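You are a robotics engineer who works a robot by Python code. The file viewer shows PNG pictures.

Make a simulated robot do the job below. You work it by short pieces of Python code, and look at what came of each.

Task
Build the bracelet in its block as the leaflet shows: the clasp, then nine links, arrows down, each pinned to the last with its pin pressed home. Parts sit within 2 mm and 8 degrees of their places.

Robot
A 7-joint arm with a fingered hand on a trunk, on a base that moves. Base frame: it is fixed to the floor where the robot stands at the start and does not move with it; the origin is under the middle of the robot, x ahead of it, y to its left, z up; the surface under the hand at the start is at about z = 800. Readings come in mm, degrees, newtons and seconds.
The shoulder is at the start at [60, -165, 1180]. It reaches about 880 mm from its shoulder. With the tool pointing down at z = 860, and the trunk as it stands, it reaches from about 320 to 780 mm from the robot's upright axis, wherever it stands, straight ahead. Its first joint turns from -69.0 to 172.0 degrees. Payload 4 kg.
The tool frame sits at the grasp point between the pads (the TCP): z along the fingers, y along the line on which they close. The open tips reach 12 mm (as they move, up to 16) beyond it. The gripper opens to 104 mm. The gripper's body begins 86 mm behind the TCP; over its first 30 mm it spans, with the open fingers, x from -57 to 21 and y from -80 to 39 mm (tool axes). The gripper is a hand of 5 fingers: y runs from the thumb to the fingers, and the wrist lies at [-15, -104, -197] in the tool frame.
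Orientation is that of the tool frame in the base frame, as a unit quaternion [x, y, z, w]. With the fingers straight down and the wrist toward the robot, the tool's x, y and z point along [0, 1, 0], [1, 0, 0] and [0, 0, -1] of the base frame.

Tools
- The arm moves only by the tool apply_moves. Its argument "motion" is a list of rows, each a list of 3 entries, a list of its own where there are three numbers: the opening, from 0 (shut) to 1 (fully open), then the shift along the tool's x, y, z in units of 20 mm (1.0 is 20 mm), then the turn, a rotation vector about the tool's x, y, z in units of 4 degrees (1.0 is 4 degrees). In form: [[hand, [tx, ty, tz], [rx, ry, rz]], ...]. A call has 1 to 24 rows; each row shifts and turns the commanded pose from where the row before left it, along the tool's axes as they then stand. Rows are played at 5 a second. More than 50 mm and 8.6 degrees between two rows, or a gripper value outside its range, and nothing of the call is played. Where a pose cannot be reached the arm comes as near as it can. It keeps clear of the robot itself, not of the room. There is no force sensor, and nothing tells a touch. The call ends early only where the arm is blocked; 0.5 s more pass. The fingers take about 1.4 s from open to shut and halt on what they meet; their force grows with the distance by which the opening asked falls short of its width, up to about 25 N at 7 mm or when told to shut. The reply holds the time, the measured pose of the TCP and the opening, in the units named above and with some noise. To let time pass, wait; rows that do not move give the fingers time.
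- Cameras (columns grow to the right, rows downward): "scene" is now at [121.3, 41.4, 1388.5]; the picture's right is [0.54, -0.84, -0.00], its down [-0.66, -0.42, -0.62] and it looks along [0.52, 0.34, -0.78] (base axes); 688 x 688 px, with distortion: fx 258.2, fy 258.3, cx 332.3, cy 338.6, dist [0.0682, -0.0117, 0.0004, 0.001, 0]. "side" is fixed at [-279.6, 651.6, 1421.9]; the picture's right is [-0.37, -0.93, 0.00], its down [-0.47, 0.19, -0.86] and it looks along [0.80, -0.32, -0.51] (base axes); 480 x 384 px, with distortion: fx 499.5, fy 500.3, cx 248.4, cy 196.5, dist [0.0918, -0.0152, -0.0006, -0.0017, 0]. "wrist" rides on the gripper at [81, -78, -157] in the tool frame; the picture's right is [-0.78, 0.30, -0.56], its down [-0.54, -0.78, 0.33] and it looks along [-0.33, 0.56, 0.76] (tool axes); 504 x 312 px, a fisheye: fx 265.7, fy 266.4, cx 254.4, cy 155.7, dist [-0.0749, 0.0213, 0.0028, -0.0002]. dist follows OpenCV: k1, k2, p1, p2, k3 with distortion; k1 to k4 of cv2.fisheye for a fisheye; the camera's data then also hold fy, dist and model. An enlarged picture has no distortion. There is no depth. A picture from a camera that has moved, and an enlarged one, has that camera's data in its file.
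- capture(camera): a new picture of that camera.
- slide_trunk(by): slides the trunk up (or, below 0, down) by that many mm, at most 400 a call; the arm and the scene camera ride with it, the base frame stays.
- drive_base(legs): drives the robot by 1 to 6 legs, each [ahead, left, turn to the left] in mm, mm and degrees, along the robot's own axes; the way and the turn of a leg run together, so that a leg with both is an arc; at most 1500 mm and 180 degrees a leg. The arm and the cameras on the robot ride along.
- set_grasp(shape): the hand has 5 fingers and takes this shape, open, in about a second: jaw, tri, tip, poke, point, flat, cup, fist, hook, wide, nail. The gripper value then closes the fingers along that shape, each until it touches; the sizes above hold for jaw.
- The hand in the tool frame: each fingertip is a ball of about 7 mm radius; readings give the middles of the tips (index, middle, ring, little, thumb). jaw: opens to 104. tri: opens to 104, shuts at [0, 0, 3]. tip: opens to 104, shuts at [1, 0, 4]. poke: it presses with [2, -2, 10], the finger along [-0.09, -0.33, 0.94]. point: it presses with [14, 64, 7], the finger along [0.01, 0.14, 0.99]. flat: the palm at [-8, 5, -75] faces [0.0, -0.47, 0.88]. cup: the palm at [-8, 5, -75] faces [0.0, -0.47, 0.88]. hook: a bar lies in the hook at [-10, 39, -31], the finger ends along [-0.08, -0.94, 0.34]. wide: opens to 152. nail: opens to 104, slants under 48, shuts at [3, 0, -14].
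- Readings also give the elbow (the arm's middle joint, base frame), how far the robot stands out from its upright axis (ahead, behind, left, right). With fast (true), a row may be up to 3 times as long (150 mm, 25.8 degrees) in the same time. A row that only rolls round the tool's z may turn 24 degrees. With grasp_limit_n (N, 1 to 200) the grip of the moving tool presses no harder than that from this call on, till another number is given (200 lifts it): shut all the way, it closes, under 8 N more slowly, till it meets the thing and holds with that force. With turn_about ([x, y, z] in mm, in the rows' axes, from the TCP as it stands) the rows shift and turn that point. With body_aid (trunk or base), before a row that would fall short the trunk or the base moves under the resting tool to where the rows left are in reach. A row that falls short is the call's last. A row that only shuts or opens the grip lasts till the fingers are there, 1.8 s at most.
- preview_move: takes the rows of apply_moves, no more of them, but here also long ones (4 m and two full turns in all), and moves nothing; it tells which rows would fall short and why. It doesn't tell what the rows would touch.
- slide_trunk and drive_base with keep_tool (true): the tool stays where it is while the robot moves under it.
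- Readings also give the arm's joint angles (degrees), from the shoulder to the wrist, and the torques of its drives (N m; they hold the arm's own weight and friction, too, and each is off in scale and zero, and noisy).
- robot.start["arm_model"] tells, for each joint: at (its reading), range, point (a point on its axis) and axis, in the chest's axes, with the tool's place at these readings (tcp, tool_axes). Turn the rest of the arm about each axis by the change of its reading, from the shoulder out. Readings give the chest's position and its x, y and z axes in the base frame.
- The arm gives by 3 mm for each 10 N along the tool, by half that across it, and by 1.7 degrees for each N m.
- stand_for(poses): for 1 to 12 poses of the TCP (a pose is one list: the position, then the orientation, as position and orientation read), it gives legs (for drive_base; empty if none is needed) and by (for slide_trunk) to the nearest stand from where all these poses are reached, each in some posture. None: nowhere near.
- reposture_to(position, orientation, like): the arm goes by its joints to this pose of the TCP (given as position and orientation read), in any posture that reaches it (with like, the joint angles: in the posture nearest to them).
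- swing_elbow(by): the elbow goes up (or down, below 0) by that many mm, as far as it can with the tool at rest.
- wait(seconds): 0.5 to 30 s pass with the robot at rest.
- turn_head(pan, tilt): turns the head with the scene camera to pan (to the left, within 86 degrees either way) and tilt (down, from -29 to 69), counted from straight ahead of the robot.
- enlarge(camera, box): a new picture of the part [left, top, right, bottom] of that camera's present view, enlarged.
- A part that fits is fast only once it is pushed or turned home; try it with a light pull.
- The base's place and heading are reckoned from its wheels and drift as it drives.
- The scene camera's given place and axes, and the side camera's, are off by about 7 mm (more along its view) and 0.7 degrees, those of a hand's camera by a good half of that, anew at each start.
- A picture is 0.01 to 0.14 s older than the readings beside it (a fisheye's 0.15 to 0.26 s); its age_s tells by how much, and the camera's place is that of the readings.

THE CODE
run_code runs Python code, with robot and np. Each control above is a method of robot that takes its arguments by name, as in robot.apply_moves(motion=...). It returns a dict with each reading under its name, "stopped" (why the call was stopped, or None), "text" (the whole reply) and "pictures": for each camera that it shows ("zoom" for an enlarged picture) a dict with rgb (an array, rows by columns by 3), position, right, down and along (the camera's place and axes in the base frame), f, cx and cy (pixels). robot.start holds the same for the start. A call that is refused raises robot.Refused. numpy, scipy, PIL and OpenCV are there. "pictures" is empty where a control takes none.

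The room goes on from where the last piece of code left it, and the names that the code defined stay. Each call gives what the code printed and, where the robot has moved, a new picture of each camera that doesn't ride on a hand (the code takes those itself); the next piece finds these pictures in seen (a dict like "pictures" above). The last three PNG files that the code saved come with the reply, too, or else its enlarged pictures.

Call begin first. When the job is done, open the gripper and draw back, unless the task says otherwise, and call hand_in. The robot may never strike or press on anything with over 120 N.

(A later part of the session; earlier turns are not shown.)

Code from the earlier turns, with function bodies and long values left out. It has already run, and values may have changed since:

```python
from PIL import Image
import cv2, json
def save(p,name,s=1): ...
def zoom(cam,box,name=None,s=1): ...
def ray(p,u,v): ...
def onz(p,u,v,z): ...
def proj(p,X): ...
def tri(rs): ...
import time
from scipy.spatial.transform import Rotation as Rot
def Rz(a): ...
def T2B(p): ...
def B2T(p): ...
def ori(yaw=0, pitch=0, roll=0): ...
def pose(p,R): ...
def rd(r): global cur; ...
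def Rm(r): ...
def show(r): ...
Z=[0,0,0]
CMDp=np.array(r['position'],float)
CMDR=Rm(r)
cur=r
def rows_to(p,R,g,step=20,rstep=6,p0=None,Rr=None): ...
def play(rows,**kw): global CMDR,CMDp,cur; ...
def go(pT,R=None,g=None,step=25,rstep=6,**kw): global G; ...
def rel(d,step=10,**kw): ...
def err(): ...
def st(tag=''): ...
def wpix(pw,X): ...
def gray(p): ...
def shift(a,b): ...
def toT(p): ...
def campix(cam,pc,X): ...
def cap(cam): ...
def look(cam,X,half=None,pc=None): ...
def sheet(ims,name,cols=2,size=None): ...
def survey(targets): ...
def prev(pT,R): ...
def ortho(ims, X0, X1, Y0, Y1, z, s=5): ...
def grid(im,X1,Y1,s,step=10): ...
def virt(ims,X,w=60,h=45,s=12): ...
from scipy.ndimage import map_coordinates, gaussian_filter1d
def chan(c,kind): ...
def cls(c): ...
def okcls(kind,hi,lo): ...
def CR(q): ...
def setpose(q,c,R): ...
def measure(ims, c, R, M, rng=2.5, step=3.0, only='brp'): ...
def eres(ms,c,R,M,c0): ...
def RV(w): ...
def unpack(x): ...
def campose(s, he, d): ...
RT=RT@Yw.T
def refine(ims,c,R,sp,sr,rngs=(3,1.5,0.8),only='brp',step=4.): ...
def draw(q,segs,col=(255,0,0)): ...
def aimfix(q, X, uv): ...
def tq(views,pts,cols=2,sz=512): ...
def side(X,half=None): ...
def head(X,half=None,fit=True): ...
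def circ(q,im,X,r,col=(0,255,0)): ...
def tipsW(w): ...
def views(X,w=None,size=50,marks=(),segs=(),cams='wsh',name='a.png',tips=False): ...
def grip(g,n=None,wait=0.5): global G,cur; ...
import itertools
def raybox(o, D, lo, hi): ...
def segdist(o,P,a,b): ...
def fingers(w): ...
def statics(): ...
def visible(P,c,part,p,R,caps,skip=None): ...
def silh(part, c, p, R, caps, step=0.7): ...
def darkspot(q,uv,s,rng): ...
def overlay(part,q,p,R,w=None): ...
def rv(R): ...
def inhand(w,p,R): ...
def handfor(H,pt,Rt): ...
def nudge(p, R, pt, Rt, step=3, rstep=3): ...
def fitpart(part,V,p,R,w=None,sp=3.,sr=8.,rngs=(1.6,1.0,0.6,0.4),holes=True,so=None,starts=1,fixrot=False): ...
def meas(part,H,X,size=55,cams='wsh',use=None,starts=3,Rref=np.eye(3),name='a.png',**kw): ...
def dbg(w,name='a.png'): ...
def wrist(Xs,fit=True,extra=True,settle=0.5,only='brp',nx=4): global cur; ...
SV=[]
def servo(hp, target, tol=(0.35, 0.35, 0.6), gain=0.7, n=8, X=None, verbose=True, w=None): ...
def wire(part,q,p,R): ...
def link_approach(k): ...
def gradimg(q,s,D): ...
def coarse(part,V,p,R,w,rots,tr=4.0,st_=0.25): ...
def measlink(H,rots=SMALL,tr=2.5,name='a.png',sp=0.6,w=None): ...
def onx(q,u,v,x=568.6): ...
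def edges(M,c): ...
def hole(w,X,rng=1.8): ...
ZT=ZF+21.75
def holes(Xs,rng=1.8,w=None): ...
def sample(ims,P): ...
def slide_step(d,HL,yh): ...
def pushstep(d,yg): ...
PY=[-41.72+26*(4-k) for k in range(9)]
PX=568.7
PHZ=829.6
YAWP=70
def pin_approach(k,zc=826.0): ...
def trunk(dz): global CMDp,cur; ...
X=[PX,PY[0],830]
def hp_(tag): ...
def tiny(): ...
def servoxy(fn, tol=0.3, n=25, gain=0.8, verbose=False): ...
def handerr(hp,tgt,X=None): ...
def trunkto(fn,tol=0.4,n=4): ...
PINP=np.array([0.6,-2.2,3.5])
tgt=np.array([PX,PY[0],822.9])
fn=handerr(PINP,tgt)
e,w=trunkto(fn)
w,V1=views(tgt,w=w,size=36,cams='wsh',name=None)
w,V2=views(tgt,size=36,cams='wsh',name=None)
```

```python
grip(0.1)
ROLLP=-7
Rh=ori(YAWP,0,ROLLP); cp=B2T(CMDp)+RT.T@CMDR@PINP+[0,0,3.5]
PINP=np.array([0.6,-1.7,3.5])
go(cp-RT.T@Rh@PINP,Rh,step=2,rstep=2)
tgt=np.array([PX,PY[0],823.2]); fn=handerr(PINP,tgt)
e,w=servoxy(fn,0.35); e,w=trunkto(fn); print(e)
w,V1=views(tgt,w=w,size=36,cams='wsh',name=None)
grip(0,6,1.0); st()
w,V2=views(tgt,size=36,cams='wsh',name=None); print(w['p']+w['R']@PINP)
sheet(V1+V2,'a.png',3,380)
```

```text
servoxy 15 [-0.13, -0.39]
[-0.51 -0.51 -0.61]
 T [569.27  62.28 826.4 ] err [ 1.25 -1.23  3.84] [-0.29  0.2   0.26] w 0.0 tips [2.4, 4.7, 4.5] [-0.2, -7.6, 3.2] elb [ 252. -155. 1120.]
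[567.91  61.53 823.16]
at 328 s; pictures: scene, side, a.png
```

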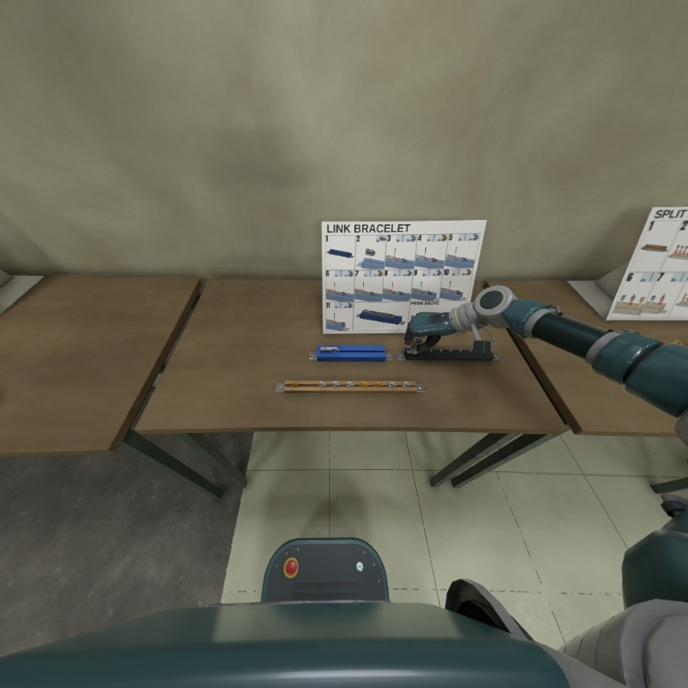

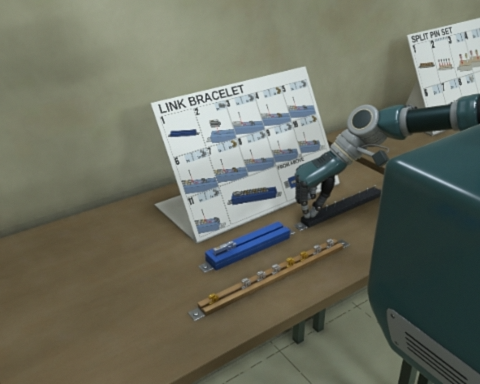

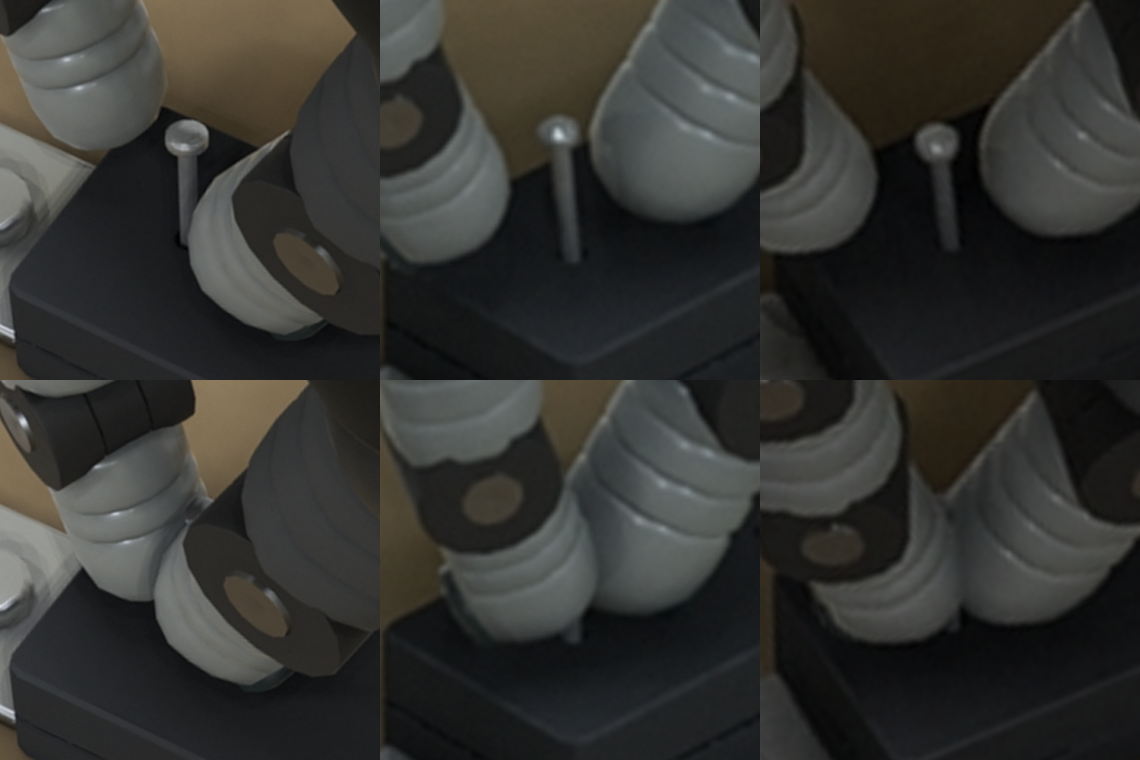

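```python
w,V=views([PX,PY[0],825],size=20,cams='wsh',name='a.png',marks=[([PX,PY[0],PHZ],2),([PX,PY[0],815.8],1.3)]); print(cur['joint torques'])
```

```text
[11.15, 2.37, 6.01, 1.01, 0.44, 0.42, -0.06]
at 328 s; pictures: scene, side, a.png
```

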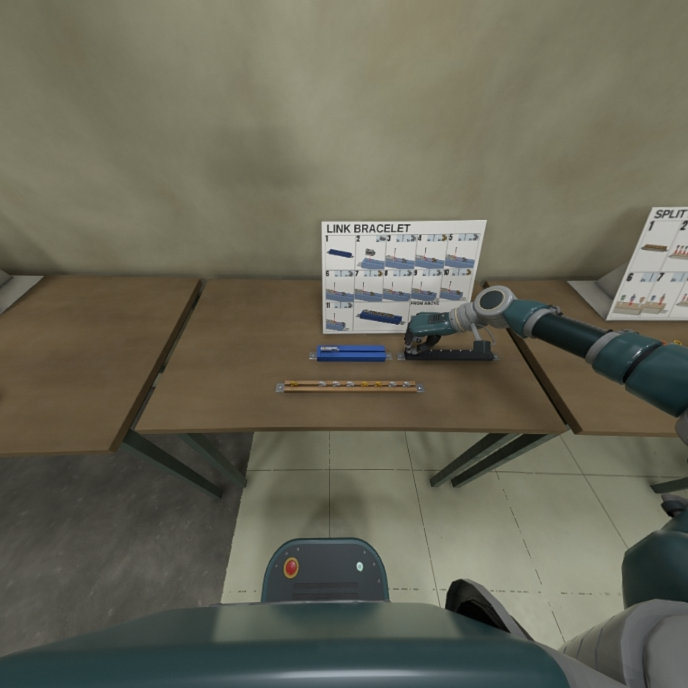

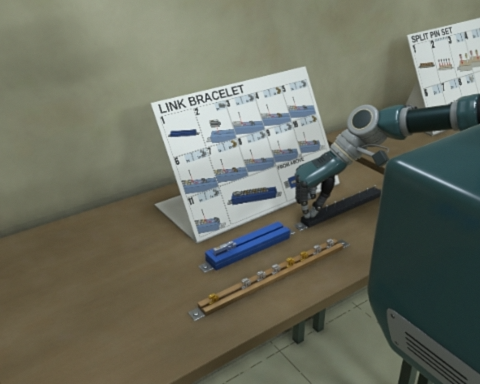

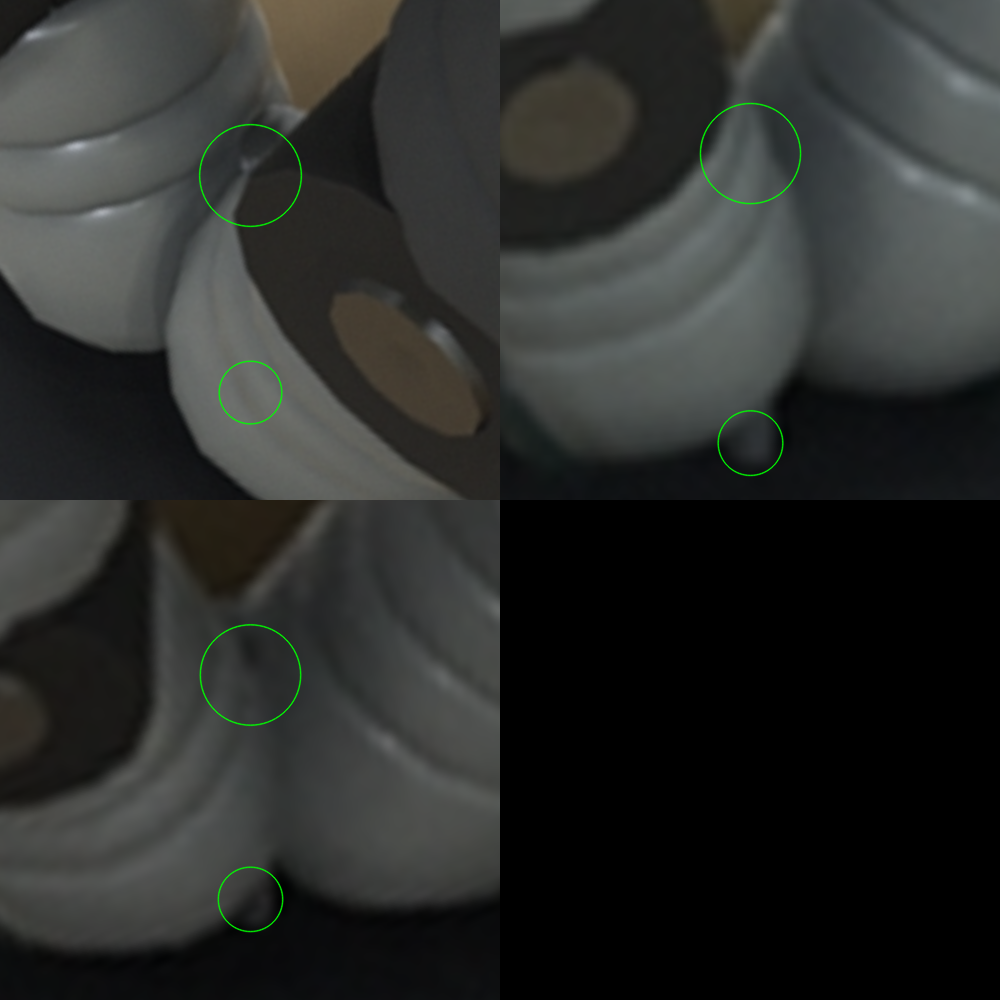

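```python
grip(0.1); trunk(4)
def pinhead(q,X,rng=2.5):
    s=q['f']/np.linalg.norm(np.array(X)-q['position']); im=cv2.cvtColor(q.get('raw',q['rgb']),cv2.COLOR_RGB2GRAY).astype(np.float32); l=np.log(im+10)
    gx=cv2.Sobel(cv2.GaussianBlur(l,(0,0),0.15*s),cv2.CV_32F,1,0);gy=cv2.Sobel(cv2.GaussianBlur(l,(0,0),0.15*s),cv2.CV_32F,0,1); mag=np.hypot(gx,gy)+0.15
    uv=proj(q,X); o=np.arange(-rng*s,rng*s+1); a=np.radians(np.r_[np.arange(-220,41,10)])
    U=uv[0]+o[None,:,None]+2.0*s*np.cos(a); Vv=uv[1]+o[:,None,None]+1.8*s*np.sin(a); U,Vv=np.broadcast_arrays(U,Vv)
    sc=-(map_coordinates(gx/mag,[Vv,U],order=1)*np.cos(a)+map_coordinates(gy/mag,[Vv,U],order=1)*np.sin(a)).mean(-1)
    j,i=np.unravel_index(sc.argmax(),sc.shape); return uv+[o[i],o[j]],sc.max()
X=[PX,PY[0],PHZ]
w,V=views(X,size=24,cams='wsh',name=None)
hs=[pinhead(q,X) for q in V]; print([(onz(q,*h[0],PHZ),round(h[1],2)) for q,h in zip(V,hs)],tri([ray(q,*h[0]) for q,h in zip(V,hs)]))
for q,h in zip(V,hs): cv2.circle(q['rgb'],tuple(int(v) for v in h[0]),41,(0,255,0),1)
sheet(V,'a.png',3,330); print(w['p']+w['R']@PINP,w['p']-w['cmd'])
```

```text
[(array([569.3 ,  63.02, 829.6 ]), np.float64(0.86)), (array([569.44,  63.18, 829.6 ]), np.float64(0.61)), (array([569.72,  63.21, 829.6 ]), np.float64(0.81))] (array([569.56,  63.13, 829.5 ]), [0.16218918213372369, 0.05887303997015178, 0.19482535899571124])
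[568.75  62.37 825.41] [ 1.72 -0.14  2.53]
at 332 s; pictures: scene, side, a.png
```

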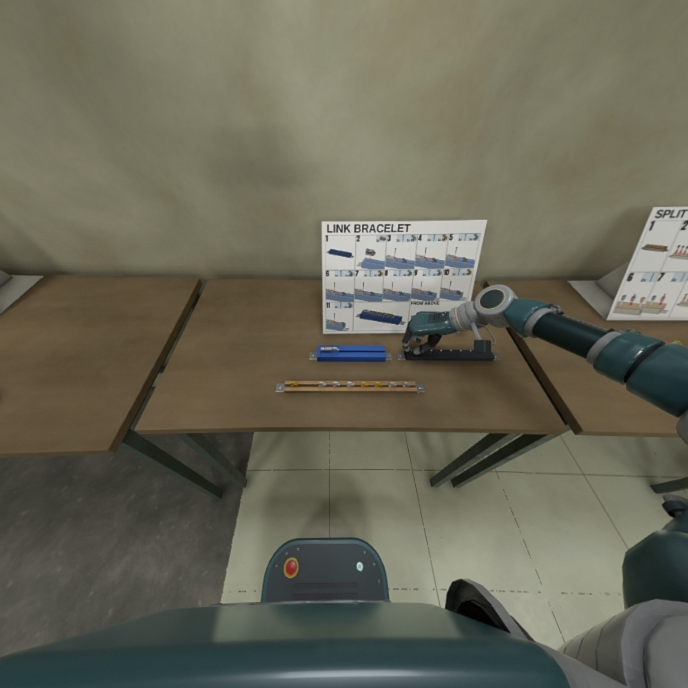

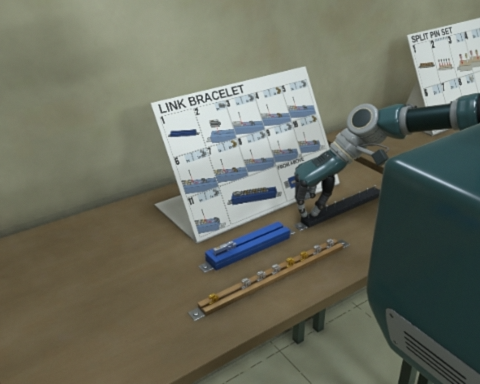

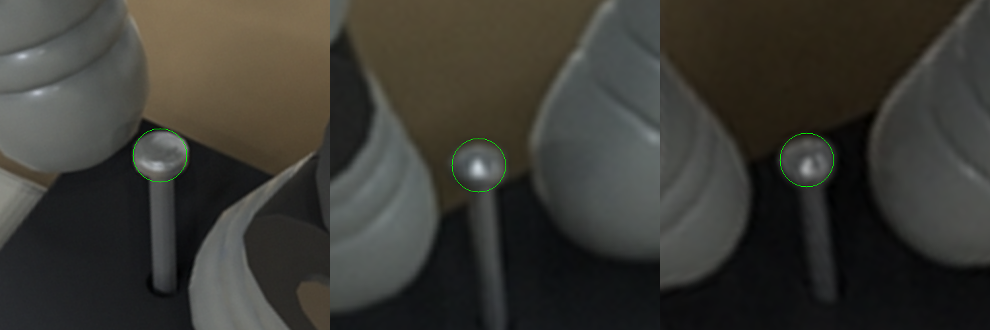

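```python
PINP=np.array([1.0,-1.7,3.5])
tgt=np.array([569.15,62.55,824.4]); fn=handerr(PINP,tgt)
e,w=servoxy(fn,0.35); e,w=trunkto(fn,n=2); print(e)
grip(0,5,1.0); st()
w,V2=views([PX,PY[0],825],size=24,cams='wsh',name=None,marks=[([PX,PY[0],PHZ],2)]); print(w['p']+w['R']@PINP)
sheet(V2,'a.png',3,380)
```

```text
servoxy 22 [0.23, 0.47]
[ 0.26 -0.57 -0.19]
 T [569.71  63.2  828.6 ] err [ 1.78 -0.86  2.94] [-0.19  0.16  0.38] w 0.1 tips [1.0, 5.2, 4.5] [0.1, -8.3, 2.8] elb [ 249. -153. 1115.]
[568.71  62.72 824.56]
at 356 s; pictures: scene, side, a.png
```

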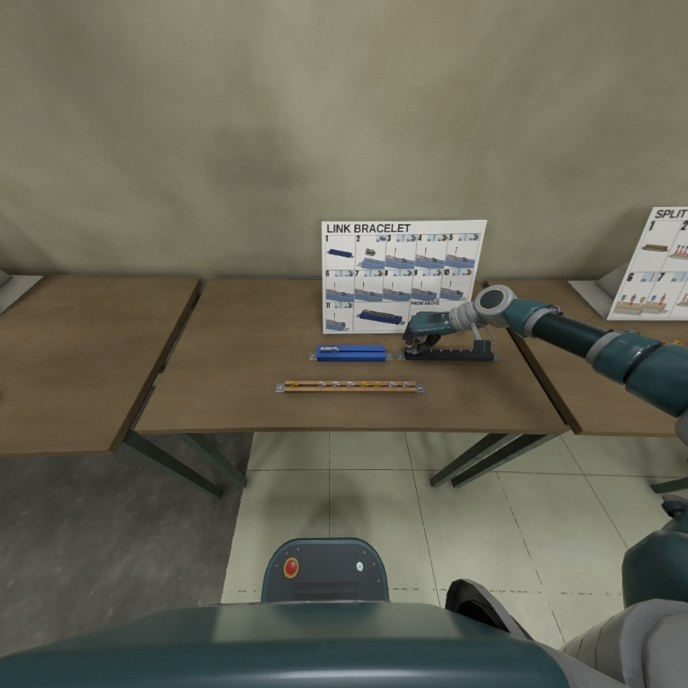

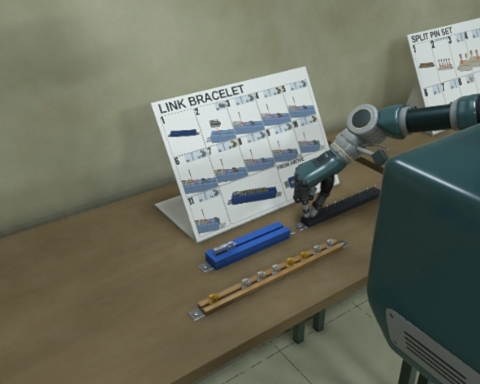

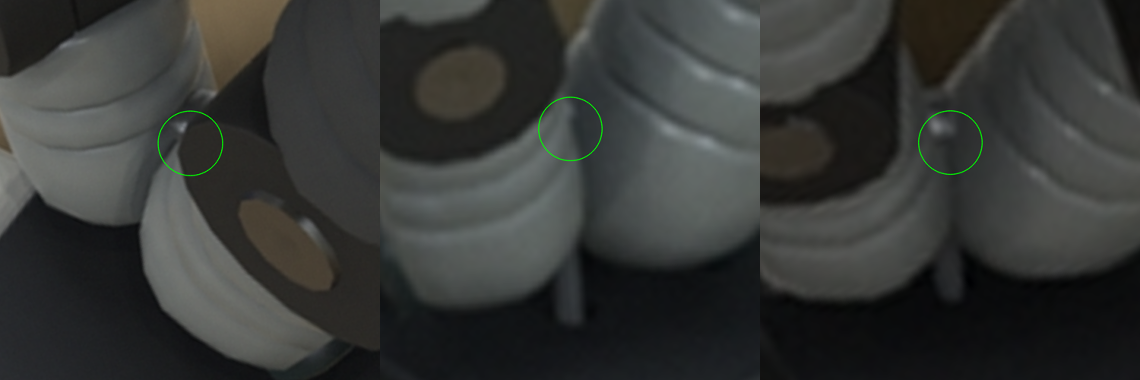

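```python
trunk(4)
w,V3=views([PX,PY[0],829],size=24,cams='wsh',name=None,marks=[([PX,PY[0],PHZ+4],2)]); print(w['p']+w['R']@PINP); st()
sheet(V3,'a.png',3,380)
```

```text
[568.6   62.49 827.68]
 T [569.3  63.2 831.5] err [ 1.37 -0.86  1.84] [-0.19  0.16  0.38] w 0.1 tips [1.0, 5.2, 4.5] [0.1, -8.3, 2.8] elb [ 251. -157. 1121.]
at 357 s; pictures: scene, side, a.png
```

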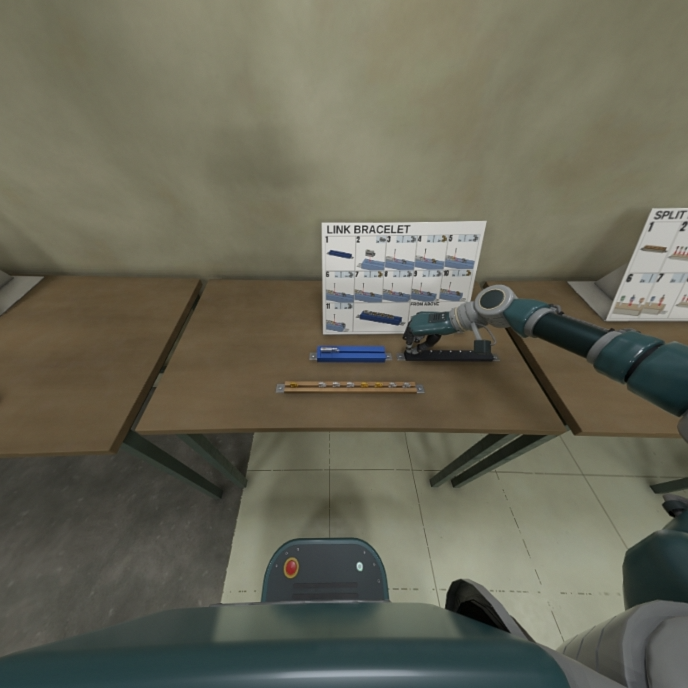

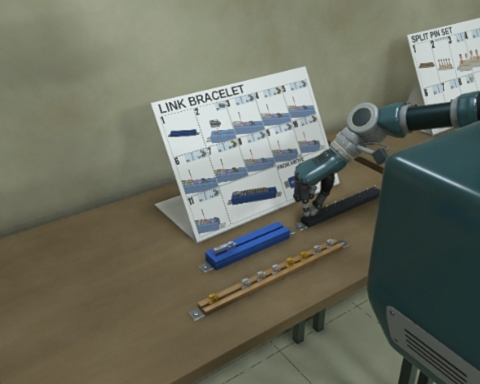

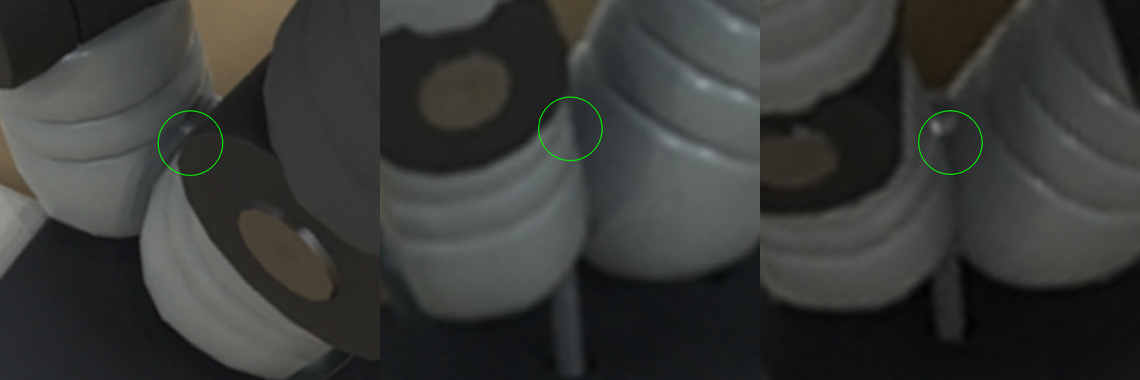

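```python
fr=[]
for dz in (4,8):
    trunk(dz); w=wrist([[PX,PY[0],828]]); pp=w['p']+w['R']@PINP
    w,V=views(pp+[0,0,-7],w=w,size=34,cams='wsh',name=None); fr+=V; print(pp); st()
sheet(fr,'a.png',3,380)
```

```text
[568.54  62.56 832.15]
 T [569.3   62.38 835.8 ] err [ 1.36 -1.69  2.14] [-0.19  0.16  0.38] w 0.1 tips [1.0, 5.2, 4.5] [0.1, -8.3, 2.8] elb [ 254. -150. 1126.]
[568.55  62.87 839.68]
 T [569.62  62.81 843.7 ] err [ 1.68 -1.25  2.04] [-0.19  0.16  0.38] w 0.1 tips [1.0, 5.2, 4.5] [0.1, -8.3, 2.8] elb [ 252. -154. 1134.]
at 360 s; pictures: scene, side, a.png
```

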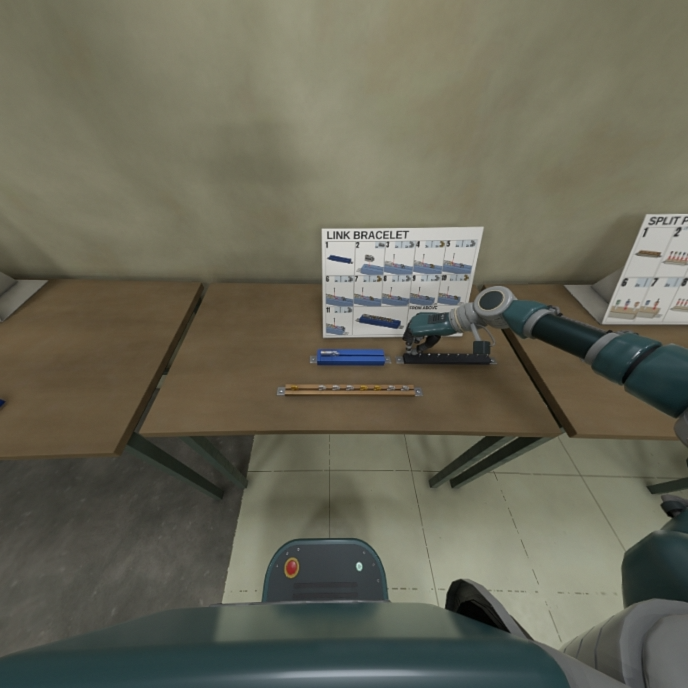

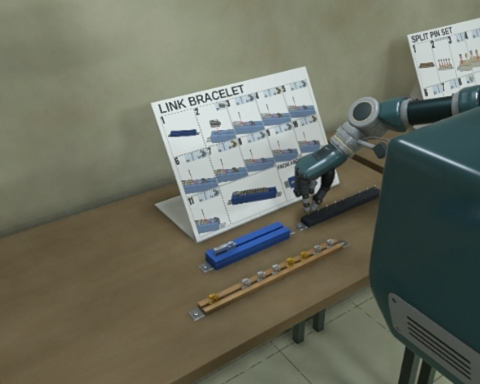

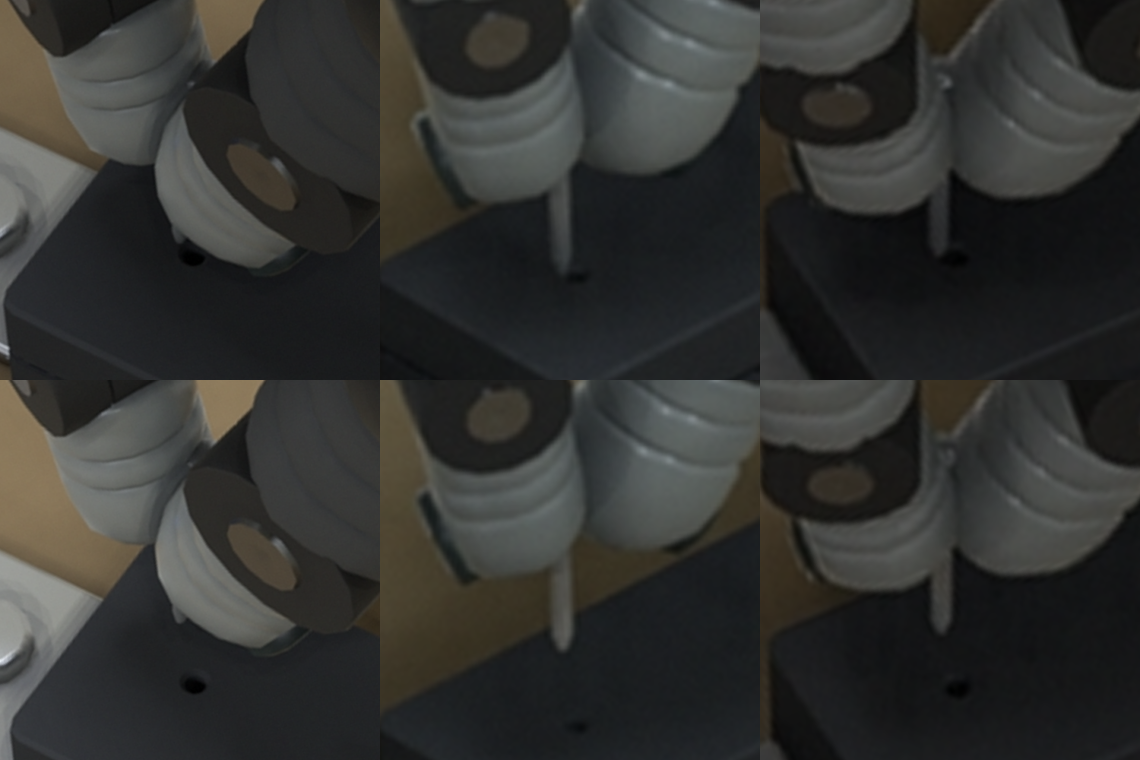

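```python
k_=500/380
T0,e=tri([ray(V[0],179*k_,242*k_),ray(V[1],182*k_,272*k_),ray(V[2],181*k_,255*k_)]); print(T0,e)
w,V=views(T0+[0,0,5],size=20,cams='wsh',name='a.png',marks=[(T0,0.3)],segs=[(T0+[0,0,3],T0+[0,0,21])])
```

```text
[568.37  63.94 824.46] [0.03188833181834029, 0.08658973690904781, 0.0550463086005058]
at 360 s; pictures: scene, side, a.png
```

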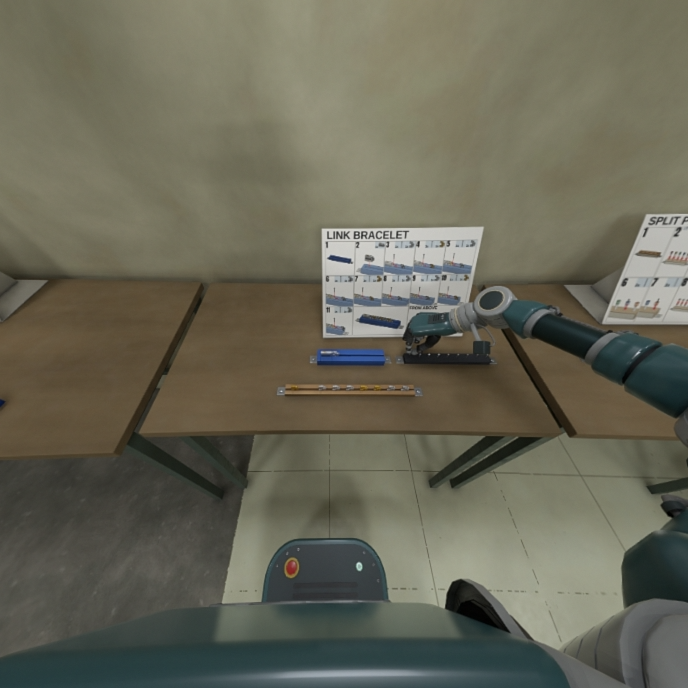

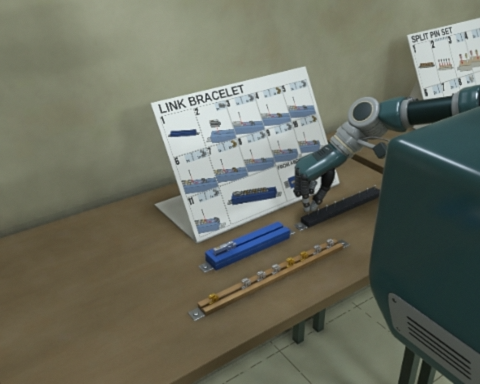

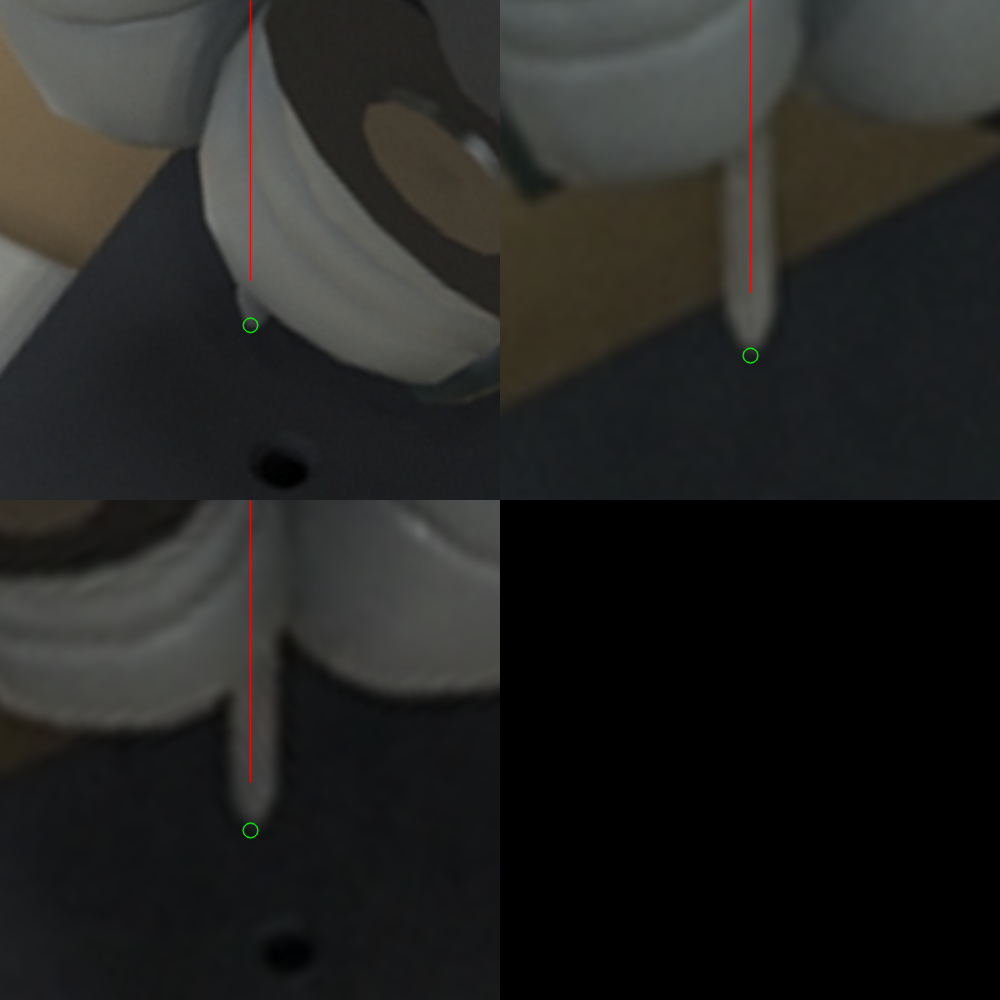

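```python
def pinsil(tip,d,c,smax):
    v=c-tip; v/=np.linalg.norm(v); n=np.cross(d,v); n/=np.linalg.norm(n); up=np.cross(v,n); P=[];N=[]
    for s in np.arange(0.5,smax,0.35):
        r=np.interp(s,[0,0.5,1,1.6,2.3],[0.3,0.55,0.73,0.9,1.0]); sl=np.interp(s,[0,1,2.3,2.6],[0.5,0.35,0.1,0])
        for sg in(-1,1): P.append(tip+s*d+sg*r*n); m=sg*n-sl*up; N.append(m/np.linalg.norm(m))
    for a in(-0.5,0,0.5): m=-up*np.cos(a)+n*np.sin(a); P.append(tip+0.3*d+0.42*m); N.append(m)
    return np.array(P),np.array(N)
def fitpin(V,tip,d,search=3.0,smax=(1.9,6.5,6.5),sd=0.08,st0=1.5):
    tip=np.array(tip,float); d=np.array(d,float); d0=d.copy(); data=[]
    for q in V:
        D=np.linalg.norm(q['position']-tip); s=q['f']/D; l=np.log(q.get('raw',q['rgb']).astype(np.float32)+12); sg=(0.1 if D<400 else 0.16)*s
        F=[cv2.GaussianBlur(a,(0,0),sg) for a in (l.mean(-1),(l[...,0]-l[...,2])*1.2)]
        data.append((s,[cv2.Sobel(a,cv2.CV_32F,1,0)/8*s for a in F],[cv2.Sobel(a,cv2.CV_32F,0,1)/8*s for a in F]))
    def score(vi,tip,d,OX=np.zeros(1),OY=np.zeros(1)):
        q=V[vi]; s,gx,gy=data[vi]; P,N=pinsil(tip,d,q['position'],smax[vi]); uv=proj(q,P); nn=proj(q,P+N)-uv; nn/=np.linalg.norm(nn,axis=1,keepdims=True)
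        U=uv[:,0,None]+OX.ravel()*s; W=uv[:,1,None]+OY.ravel()*s
        g=[map_coordinates(a,[W,U],order=1)*nn[:,0,None]+map_coordinates(b,[W,U],order=1)*nn[:,1,None] for a,b in zip(gx,gy)]
        m=np.sqrt(np.maximum(-g[0],0)**2+0.3*np.maximum(g[0],0)**2+g[1]**2); wt=np.ones(len(P)); wt[-3:]=2; wt[:8]=1.5
        return (wt[:,None]*m/(m+0.6)).sum(0)
    if search:
        best=None; o=np.arange(-search,search+.01,0.15); OX,OY=np.meshgrid(o,o); maps={}
        g=np.arange(-search,search+.01,0.2); D3=np.stack(np.meshgrid(g,g,g[abs(g)<=min(search,2.0)],indexing='ij'),-1).reshape(-1,3)
        for a,b in itertools.product((-0.14,-0.07,0,0.07,0.14),(-0.07,0,0.07)):
            dd=d0+[a,b,0]; dd/=np.linalg.norm(dd); tot=-0.3*(D3**2).sum(1)/st0**2-0.3*(a*a+b*b)/sd**2
            for vi,q in enumerate(V):
                sc=score(vi,tip,dd,OX,OY).reshape(OX.shape); tot=tot+map_coordinates(sc,[(D3@q['down']+search)/0.15,(D3@q['right']+search)/0.15],order=1,mode='nearest')
            j=tot.argmax()
            if best is None or tot[j]>best[0]: best=(tot[j],tip+D3[j],dd)
        _,tip,d=best
    from scipy.optimize import minimize
    def un(x): dd=d+[x[3]/8,x[4]/8,0]; return tip+x[:3],dd/np.linalg.norm(dd)
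    f=lambda x:-sum(score(i,*un(x))[0] for i in range(len(V)))+0.3*((un(x)[1]-d0)**2).sum()/sd**2
    r=minimize(f,np.zeros(5),method='Nelder-Mead',options=dict(initial_simplex=np.vstack([np.zeros(5),np.eye(5)*0.15]),xatol=0.01,fatol=0.01))
    tip,d=un(r.x); return tip,d,[round(float(score(i,tip,d)[0]),1) for i in range(len(V))]
def ovpin(q,tip,d,marks=()):
    im=q.get('raw',q['rgb']).copy(); im=np.clip(im.astype(float)*1.5,0,255).astype(np.uint8)
    for u in proj(q,pinsil(tip,d,q['position'],7)[0]): cv2.circle(im,(int(round(u[0])),int(round(u[1]))),1,(255,0,0),-1)
    for m_,r_ in marks: circ(q,im,m_,r_)
    return im
t0=time.time(); tip,d,sc=fitpin(V,w['p']+w['R']@PINP+[0,0,-15],[0,0,1]); print(tip,np.degrees(d),sc,time.time()-t0)
HP=(w['R'].T@(tip-w['p']),w['R'].T@d); print(HP)
sheet([ovpin(q,tip,d) for q in V],'a.png',3,380)
```

```text
[568.46  63.76 824.7 ] [ 2.53 -0.91 57.23] [10.6, 29.3, 31.2] 1.4432282447814941
(array([ 1.49, -2.61, 18.63]), array([-0.05,  0.12, -0.99]))
at 360 s; pictures: a.png
```

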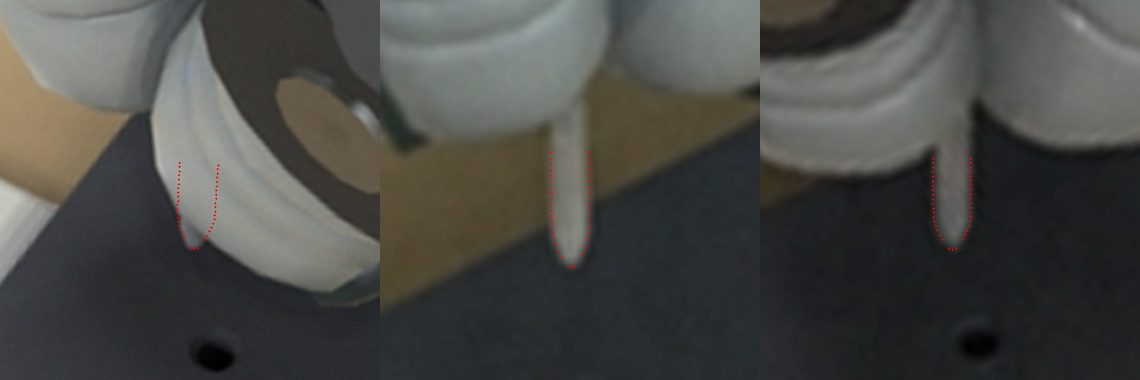

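```python
def align(d):
    ax=np.cross(d,[0,0,1.]); n=np.linalg.norm(ax); return Rot.from_rotvec(ax/n*np.arcsin(n)).as_matrix() if n>1e-9 else np.eye(3)
HOLE=np.array([568.8,274.0,ZT])
rel([0,0,30],step=8)
Rh=align(d)@RT.T@CMDR
go(HOLE+[0,0,22]-Rh@HP[0],RT@Rh,step=15,rstep=2); go(HOLE+[0,0,4]-Rh@HP[0],step=5)
def measpin(HP,HOLE,search=1.5,name='a.png',w=None):
    w=wrist([HOLE+[0,0,3]]) if w is None else w; t0_=w['p']+w['R']@HP[0]; d0=w['R']@HP[1]
    w,V=views((t0_+HOLE)/2+[0,0,1],w=w,size=24,cams='wsh',name=None)
    tip,d,sc=fitpin(V,t0_,d0,search=search,st0=0.5,sd=0.04)
    hs=[]
    for q in V:
        m=darkspot(q,proj(q,HOLE),500/24,1.0); hs.append(None if m is None else onz(q,*m,HOLE[2]))
    print('pred',t0_,'fit',tip,np.degrees(d[:2]),sc,'holes',hs,'cam',w['inf']['n'],round(w['inf']['med'],2))
    if name: sheet([ovpin(q,tip,d,[(HOLE,0.3)]) for q in V],name,3,380)
    return w,V,tip,d,hs
w,V,tip,d,hs=measpin(HP,HOLE); st()
```

```text
pred [571.32 274.96 843.02] fit [571.21 274.98 843.07] [-0.04 -2.39] [11.8, 23.1, 30.5] holes [array([568.83, 273.86, 837.35]), array([568.93, 273.38, 837.35]), array([568.95, 273.76, 837.35])] cam 212 0.31
 T [571.66 274.3  861.8 ] err [2.19 0.2  1.6 ] [0.02 0.03 0.32] w 0.1 tips [1.0, 5.2, 4.5] [0.1, -8.3, 2.8] elb [ 335.  -76. 1154.]
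at 366 s; pictures: scene, side, a.png
```

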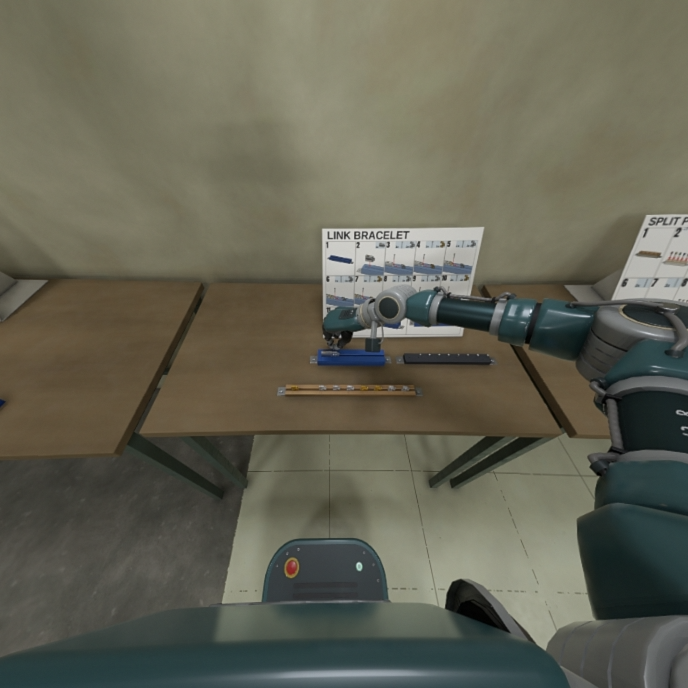

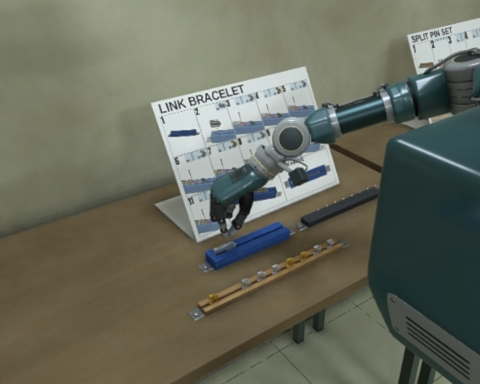

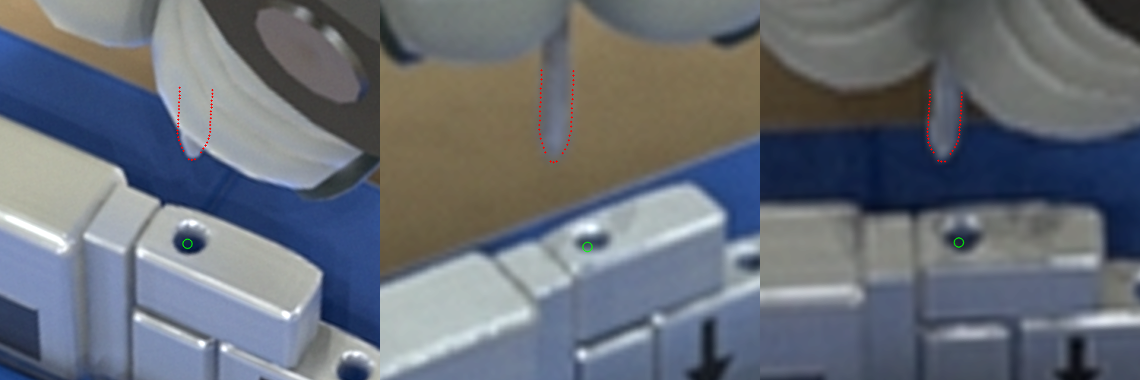

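```python
HOLE=np.array([568.85,273.8,ZT])
HP=((HP[0]+w['R'].T@(tip-w['p']))/2,(HP[1]+w['R'].T@d)/2)
dd=w['R']@HP[1]; dR=align(dd/np.linalg.norm(dd)); tp=w['p']+w['R']@HP[0]
go(HOLE+[0,0,3]+dR@(B2T(CMDp)-tp),RT@dR@RT.T@CMDR,step=3,rstep=2)
fn=handerr(HP[0],HOLE+[0,0,1.3],HOLE+[0,0,3])
e,w=servoxy(fn,0.3,verbose=True); print(e)
if e[2]<-0.6: trunk(e[2])
w,V,tip,d,hs=measpin(HP,HOLE,search=0.6)
```

```text
servoxy 18 [[0.3, 0.68], [0.44, 0.57], [0.35, 0.65], [0.34, 0.64], [-0.34, -0.59], [-0.42, -0.45], [0.3, 0.71], [0.37, 0.61], [0.35, 0.63], [0.1, -0.67], [-0.17, -0.71], [-0.15, -0.69], [-0.09, -0.67], [-0.32, 0.35], [-0.28, 0.32], [-0.53, -0.68], [0.31, 0.38], [0.12, 0.33]]
[ 0.12  0.33 -2.36]
pred [569.18 273.46 838.61] fit [569.   273.65 838.29] [ 0.32 -1.64] [9.1, 19.9, 22.9] holes [array([568.92, 273.91, 837.35]), array([568.88, 273.66, 837.35]), array([568.98, 273.53, 837.35])] cam 206 0.37
at 384 s; pictures: scene, side, a.png
```

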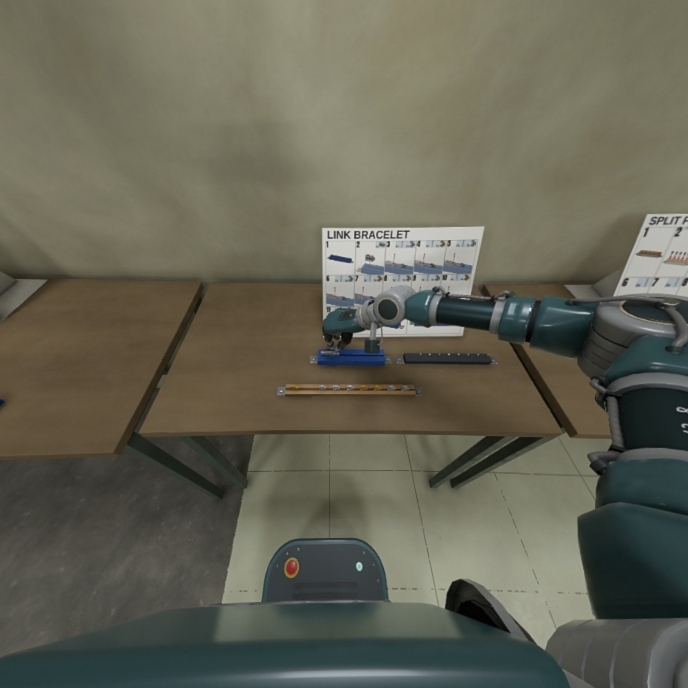

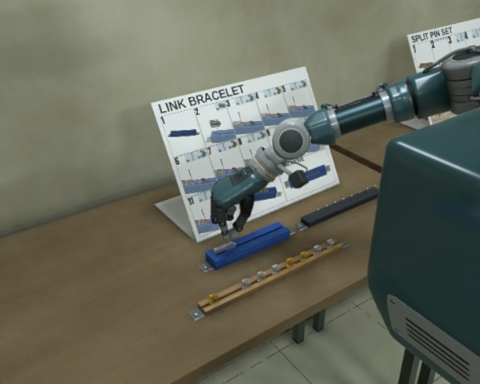

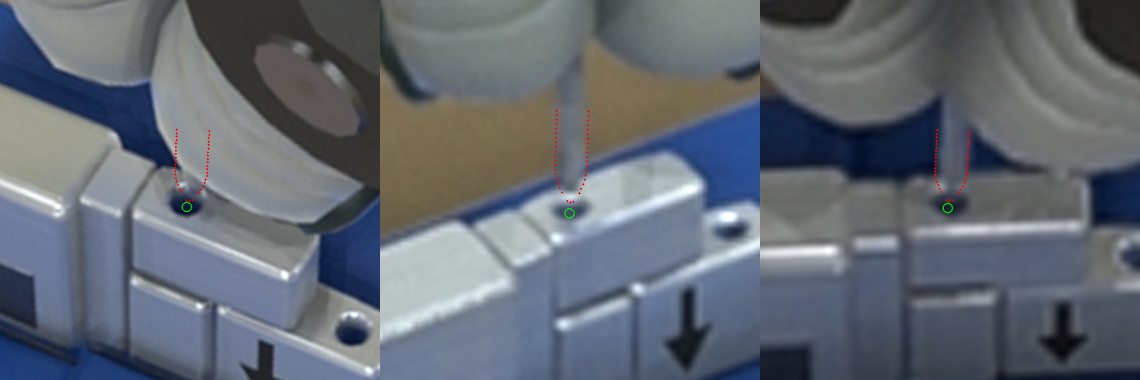

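```python
fr=[]
for dz in (-3.5,-3.5):
    trunk(dz); w,V=views(HOLE+[0,0,5],size=30,cams='wsh',name=None); fr+=V; print(w['p']+w['R']@HP[0],w['p']-w['cmd'],w['tips'][[0,4]].ravel())
sheet(fr,'a.png',3,380)
```

```text
[569.37 273.53 835.24] [2.85 0.02 2.39] [ 1.   5.2  4.5  0.1 -8.3  2.8]
[568.85 273.6  831.77] [2.32 0.08 2.43] [ 1.   5.2  4.5  0.1 -8.3  2.8]
at 387 s; pictures: scene, side, a.png
```

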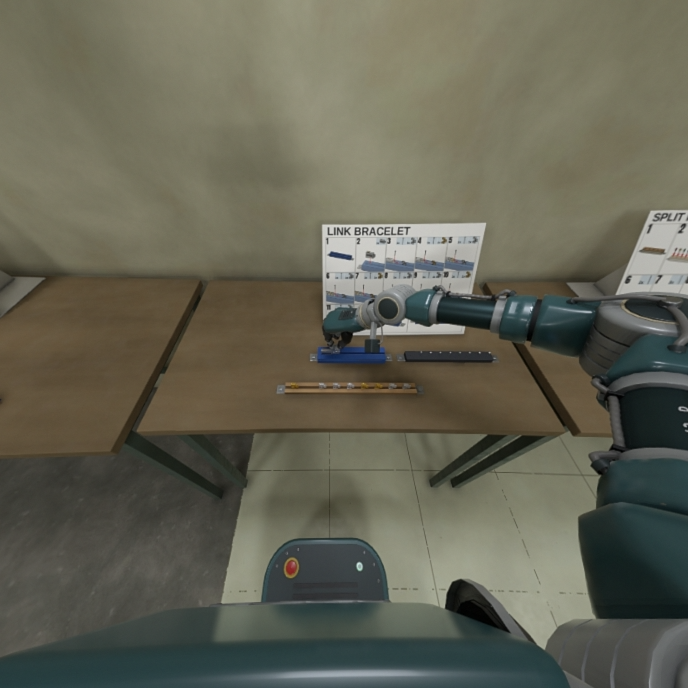

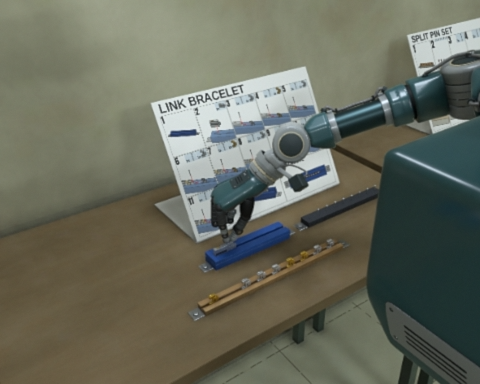

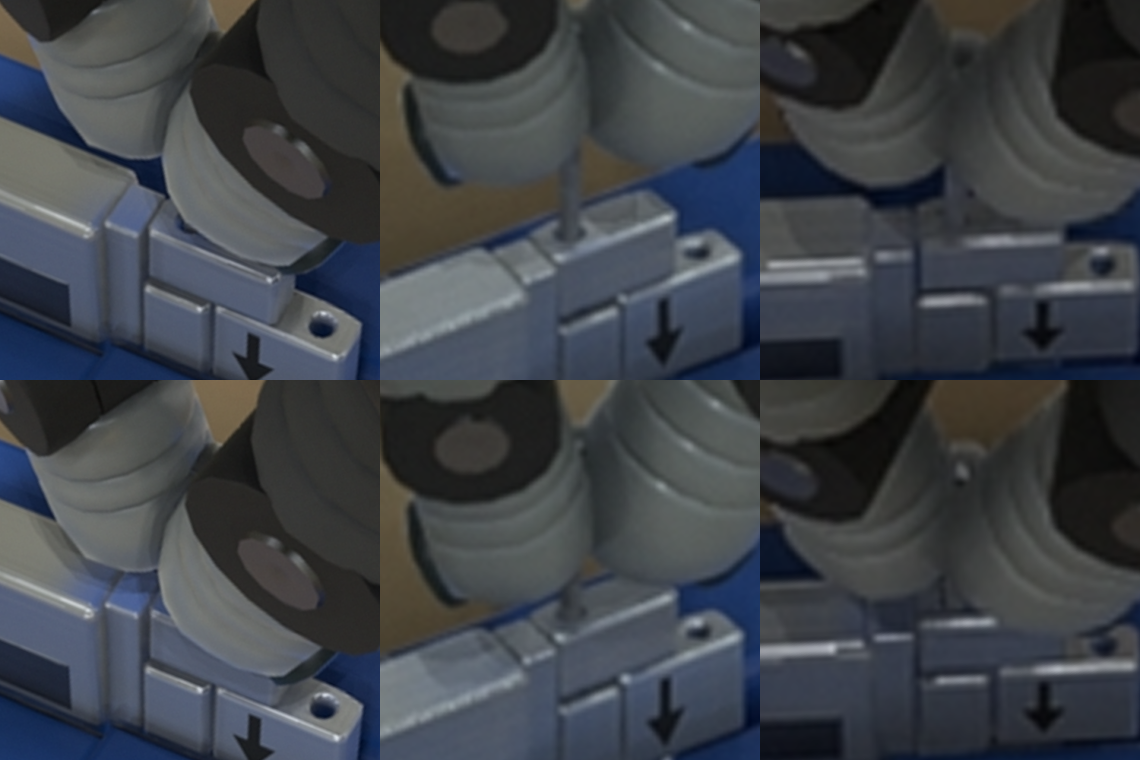

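```python
trunk(-1.5); w=wrist([HOLE]); print(w['p']+w['R']@HP[0],w['p']-w['cmd'])
play([[0.03,Z,Z],[0.06,Z,Z],[0.1,Z,Z]]); grip(0.1)
trunk(14)
w,V=views(HOLE+[0,0,5],size=30,cams='wsh',name=None)
X=HOLE+[0,0,13]; hs=[pinhead(q,X,3.5) for q in V]; print([round(h[1],2) for h in hs],tri([ray(q,*h[0]) for q,h in zip(V,hs)]))
sheet(V,'a.png',3,380)
```

```text
[568.99 273.54 830.65] [2.47 0.04 2.81]
[np.float64(0.49), np.float64(0.23), np.float64(0.68)] (array([570.07, 273.01, 852.46]), [0.12465693594358632, 0.17011512304670823, 0.22852998917046916])
at 392 s; pictures: scene, side, a.png
```

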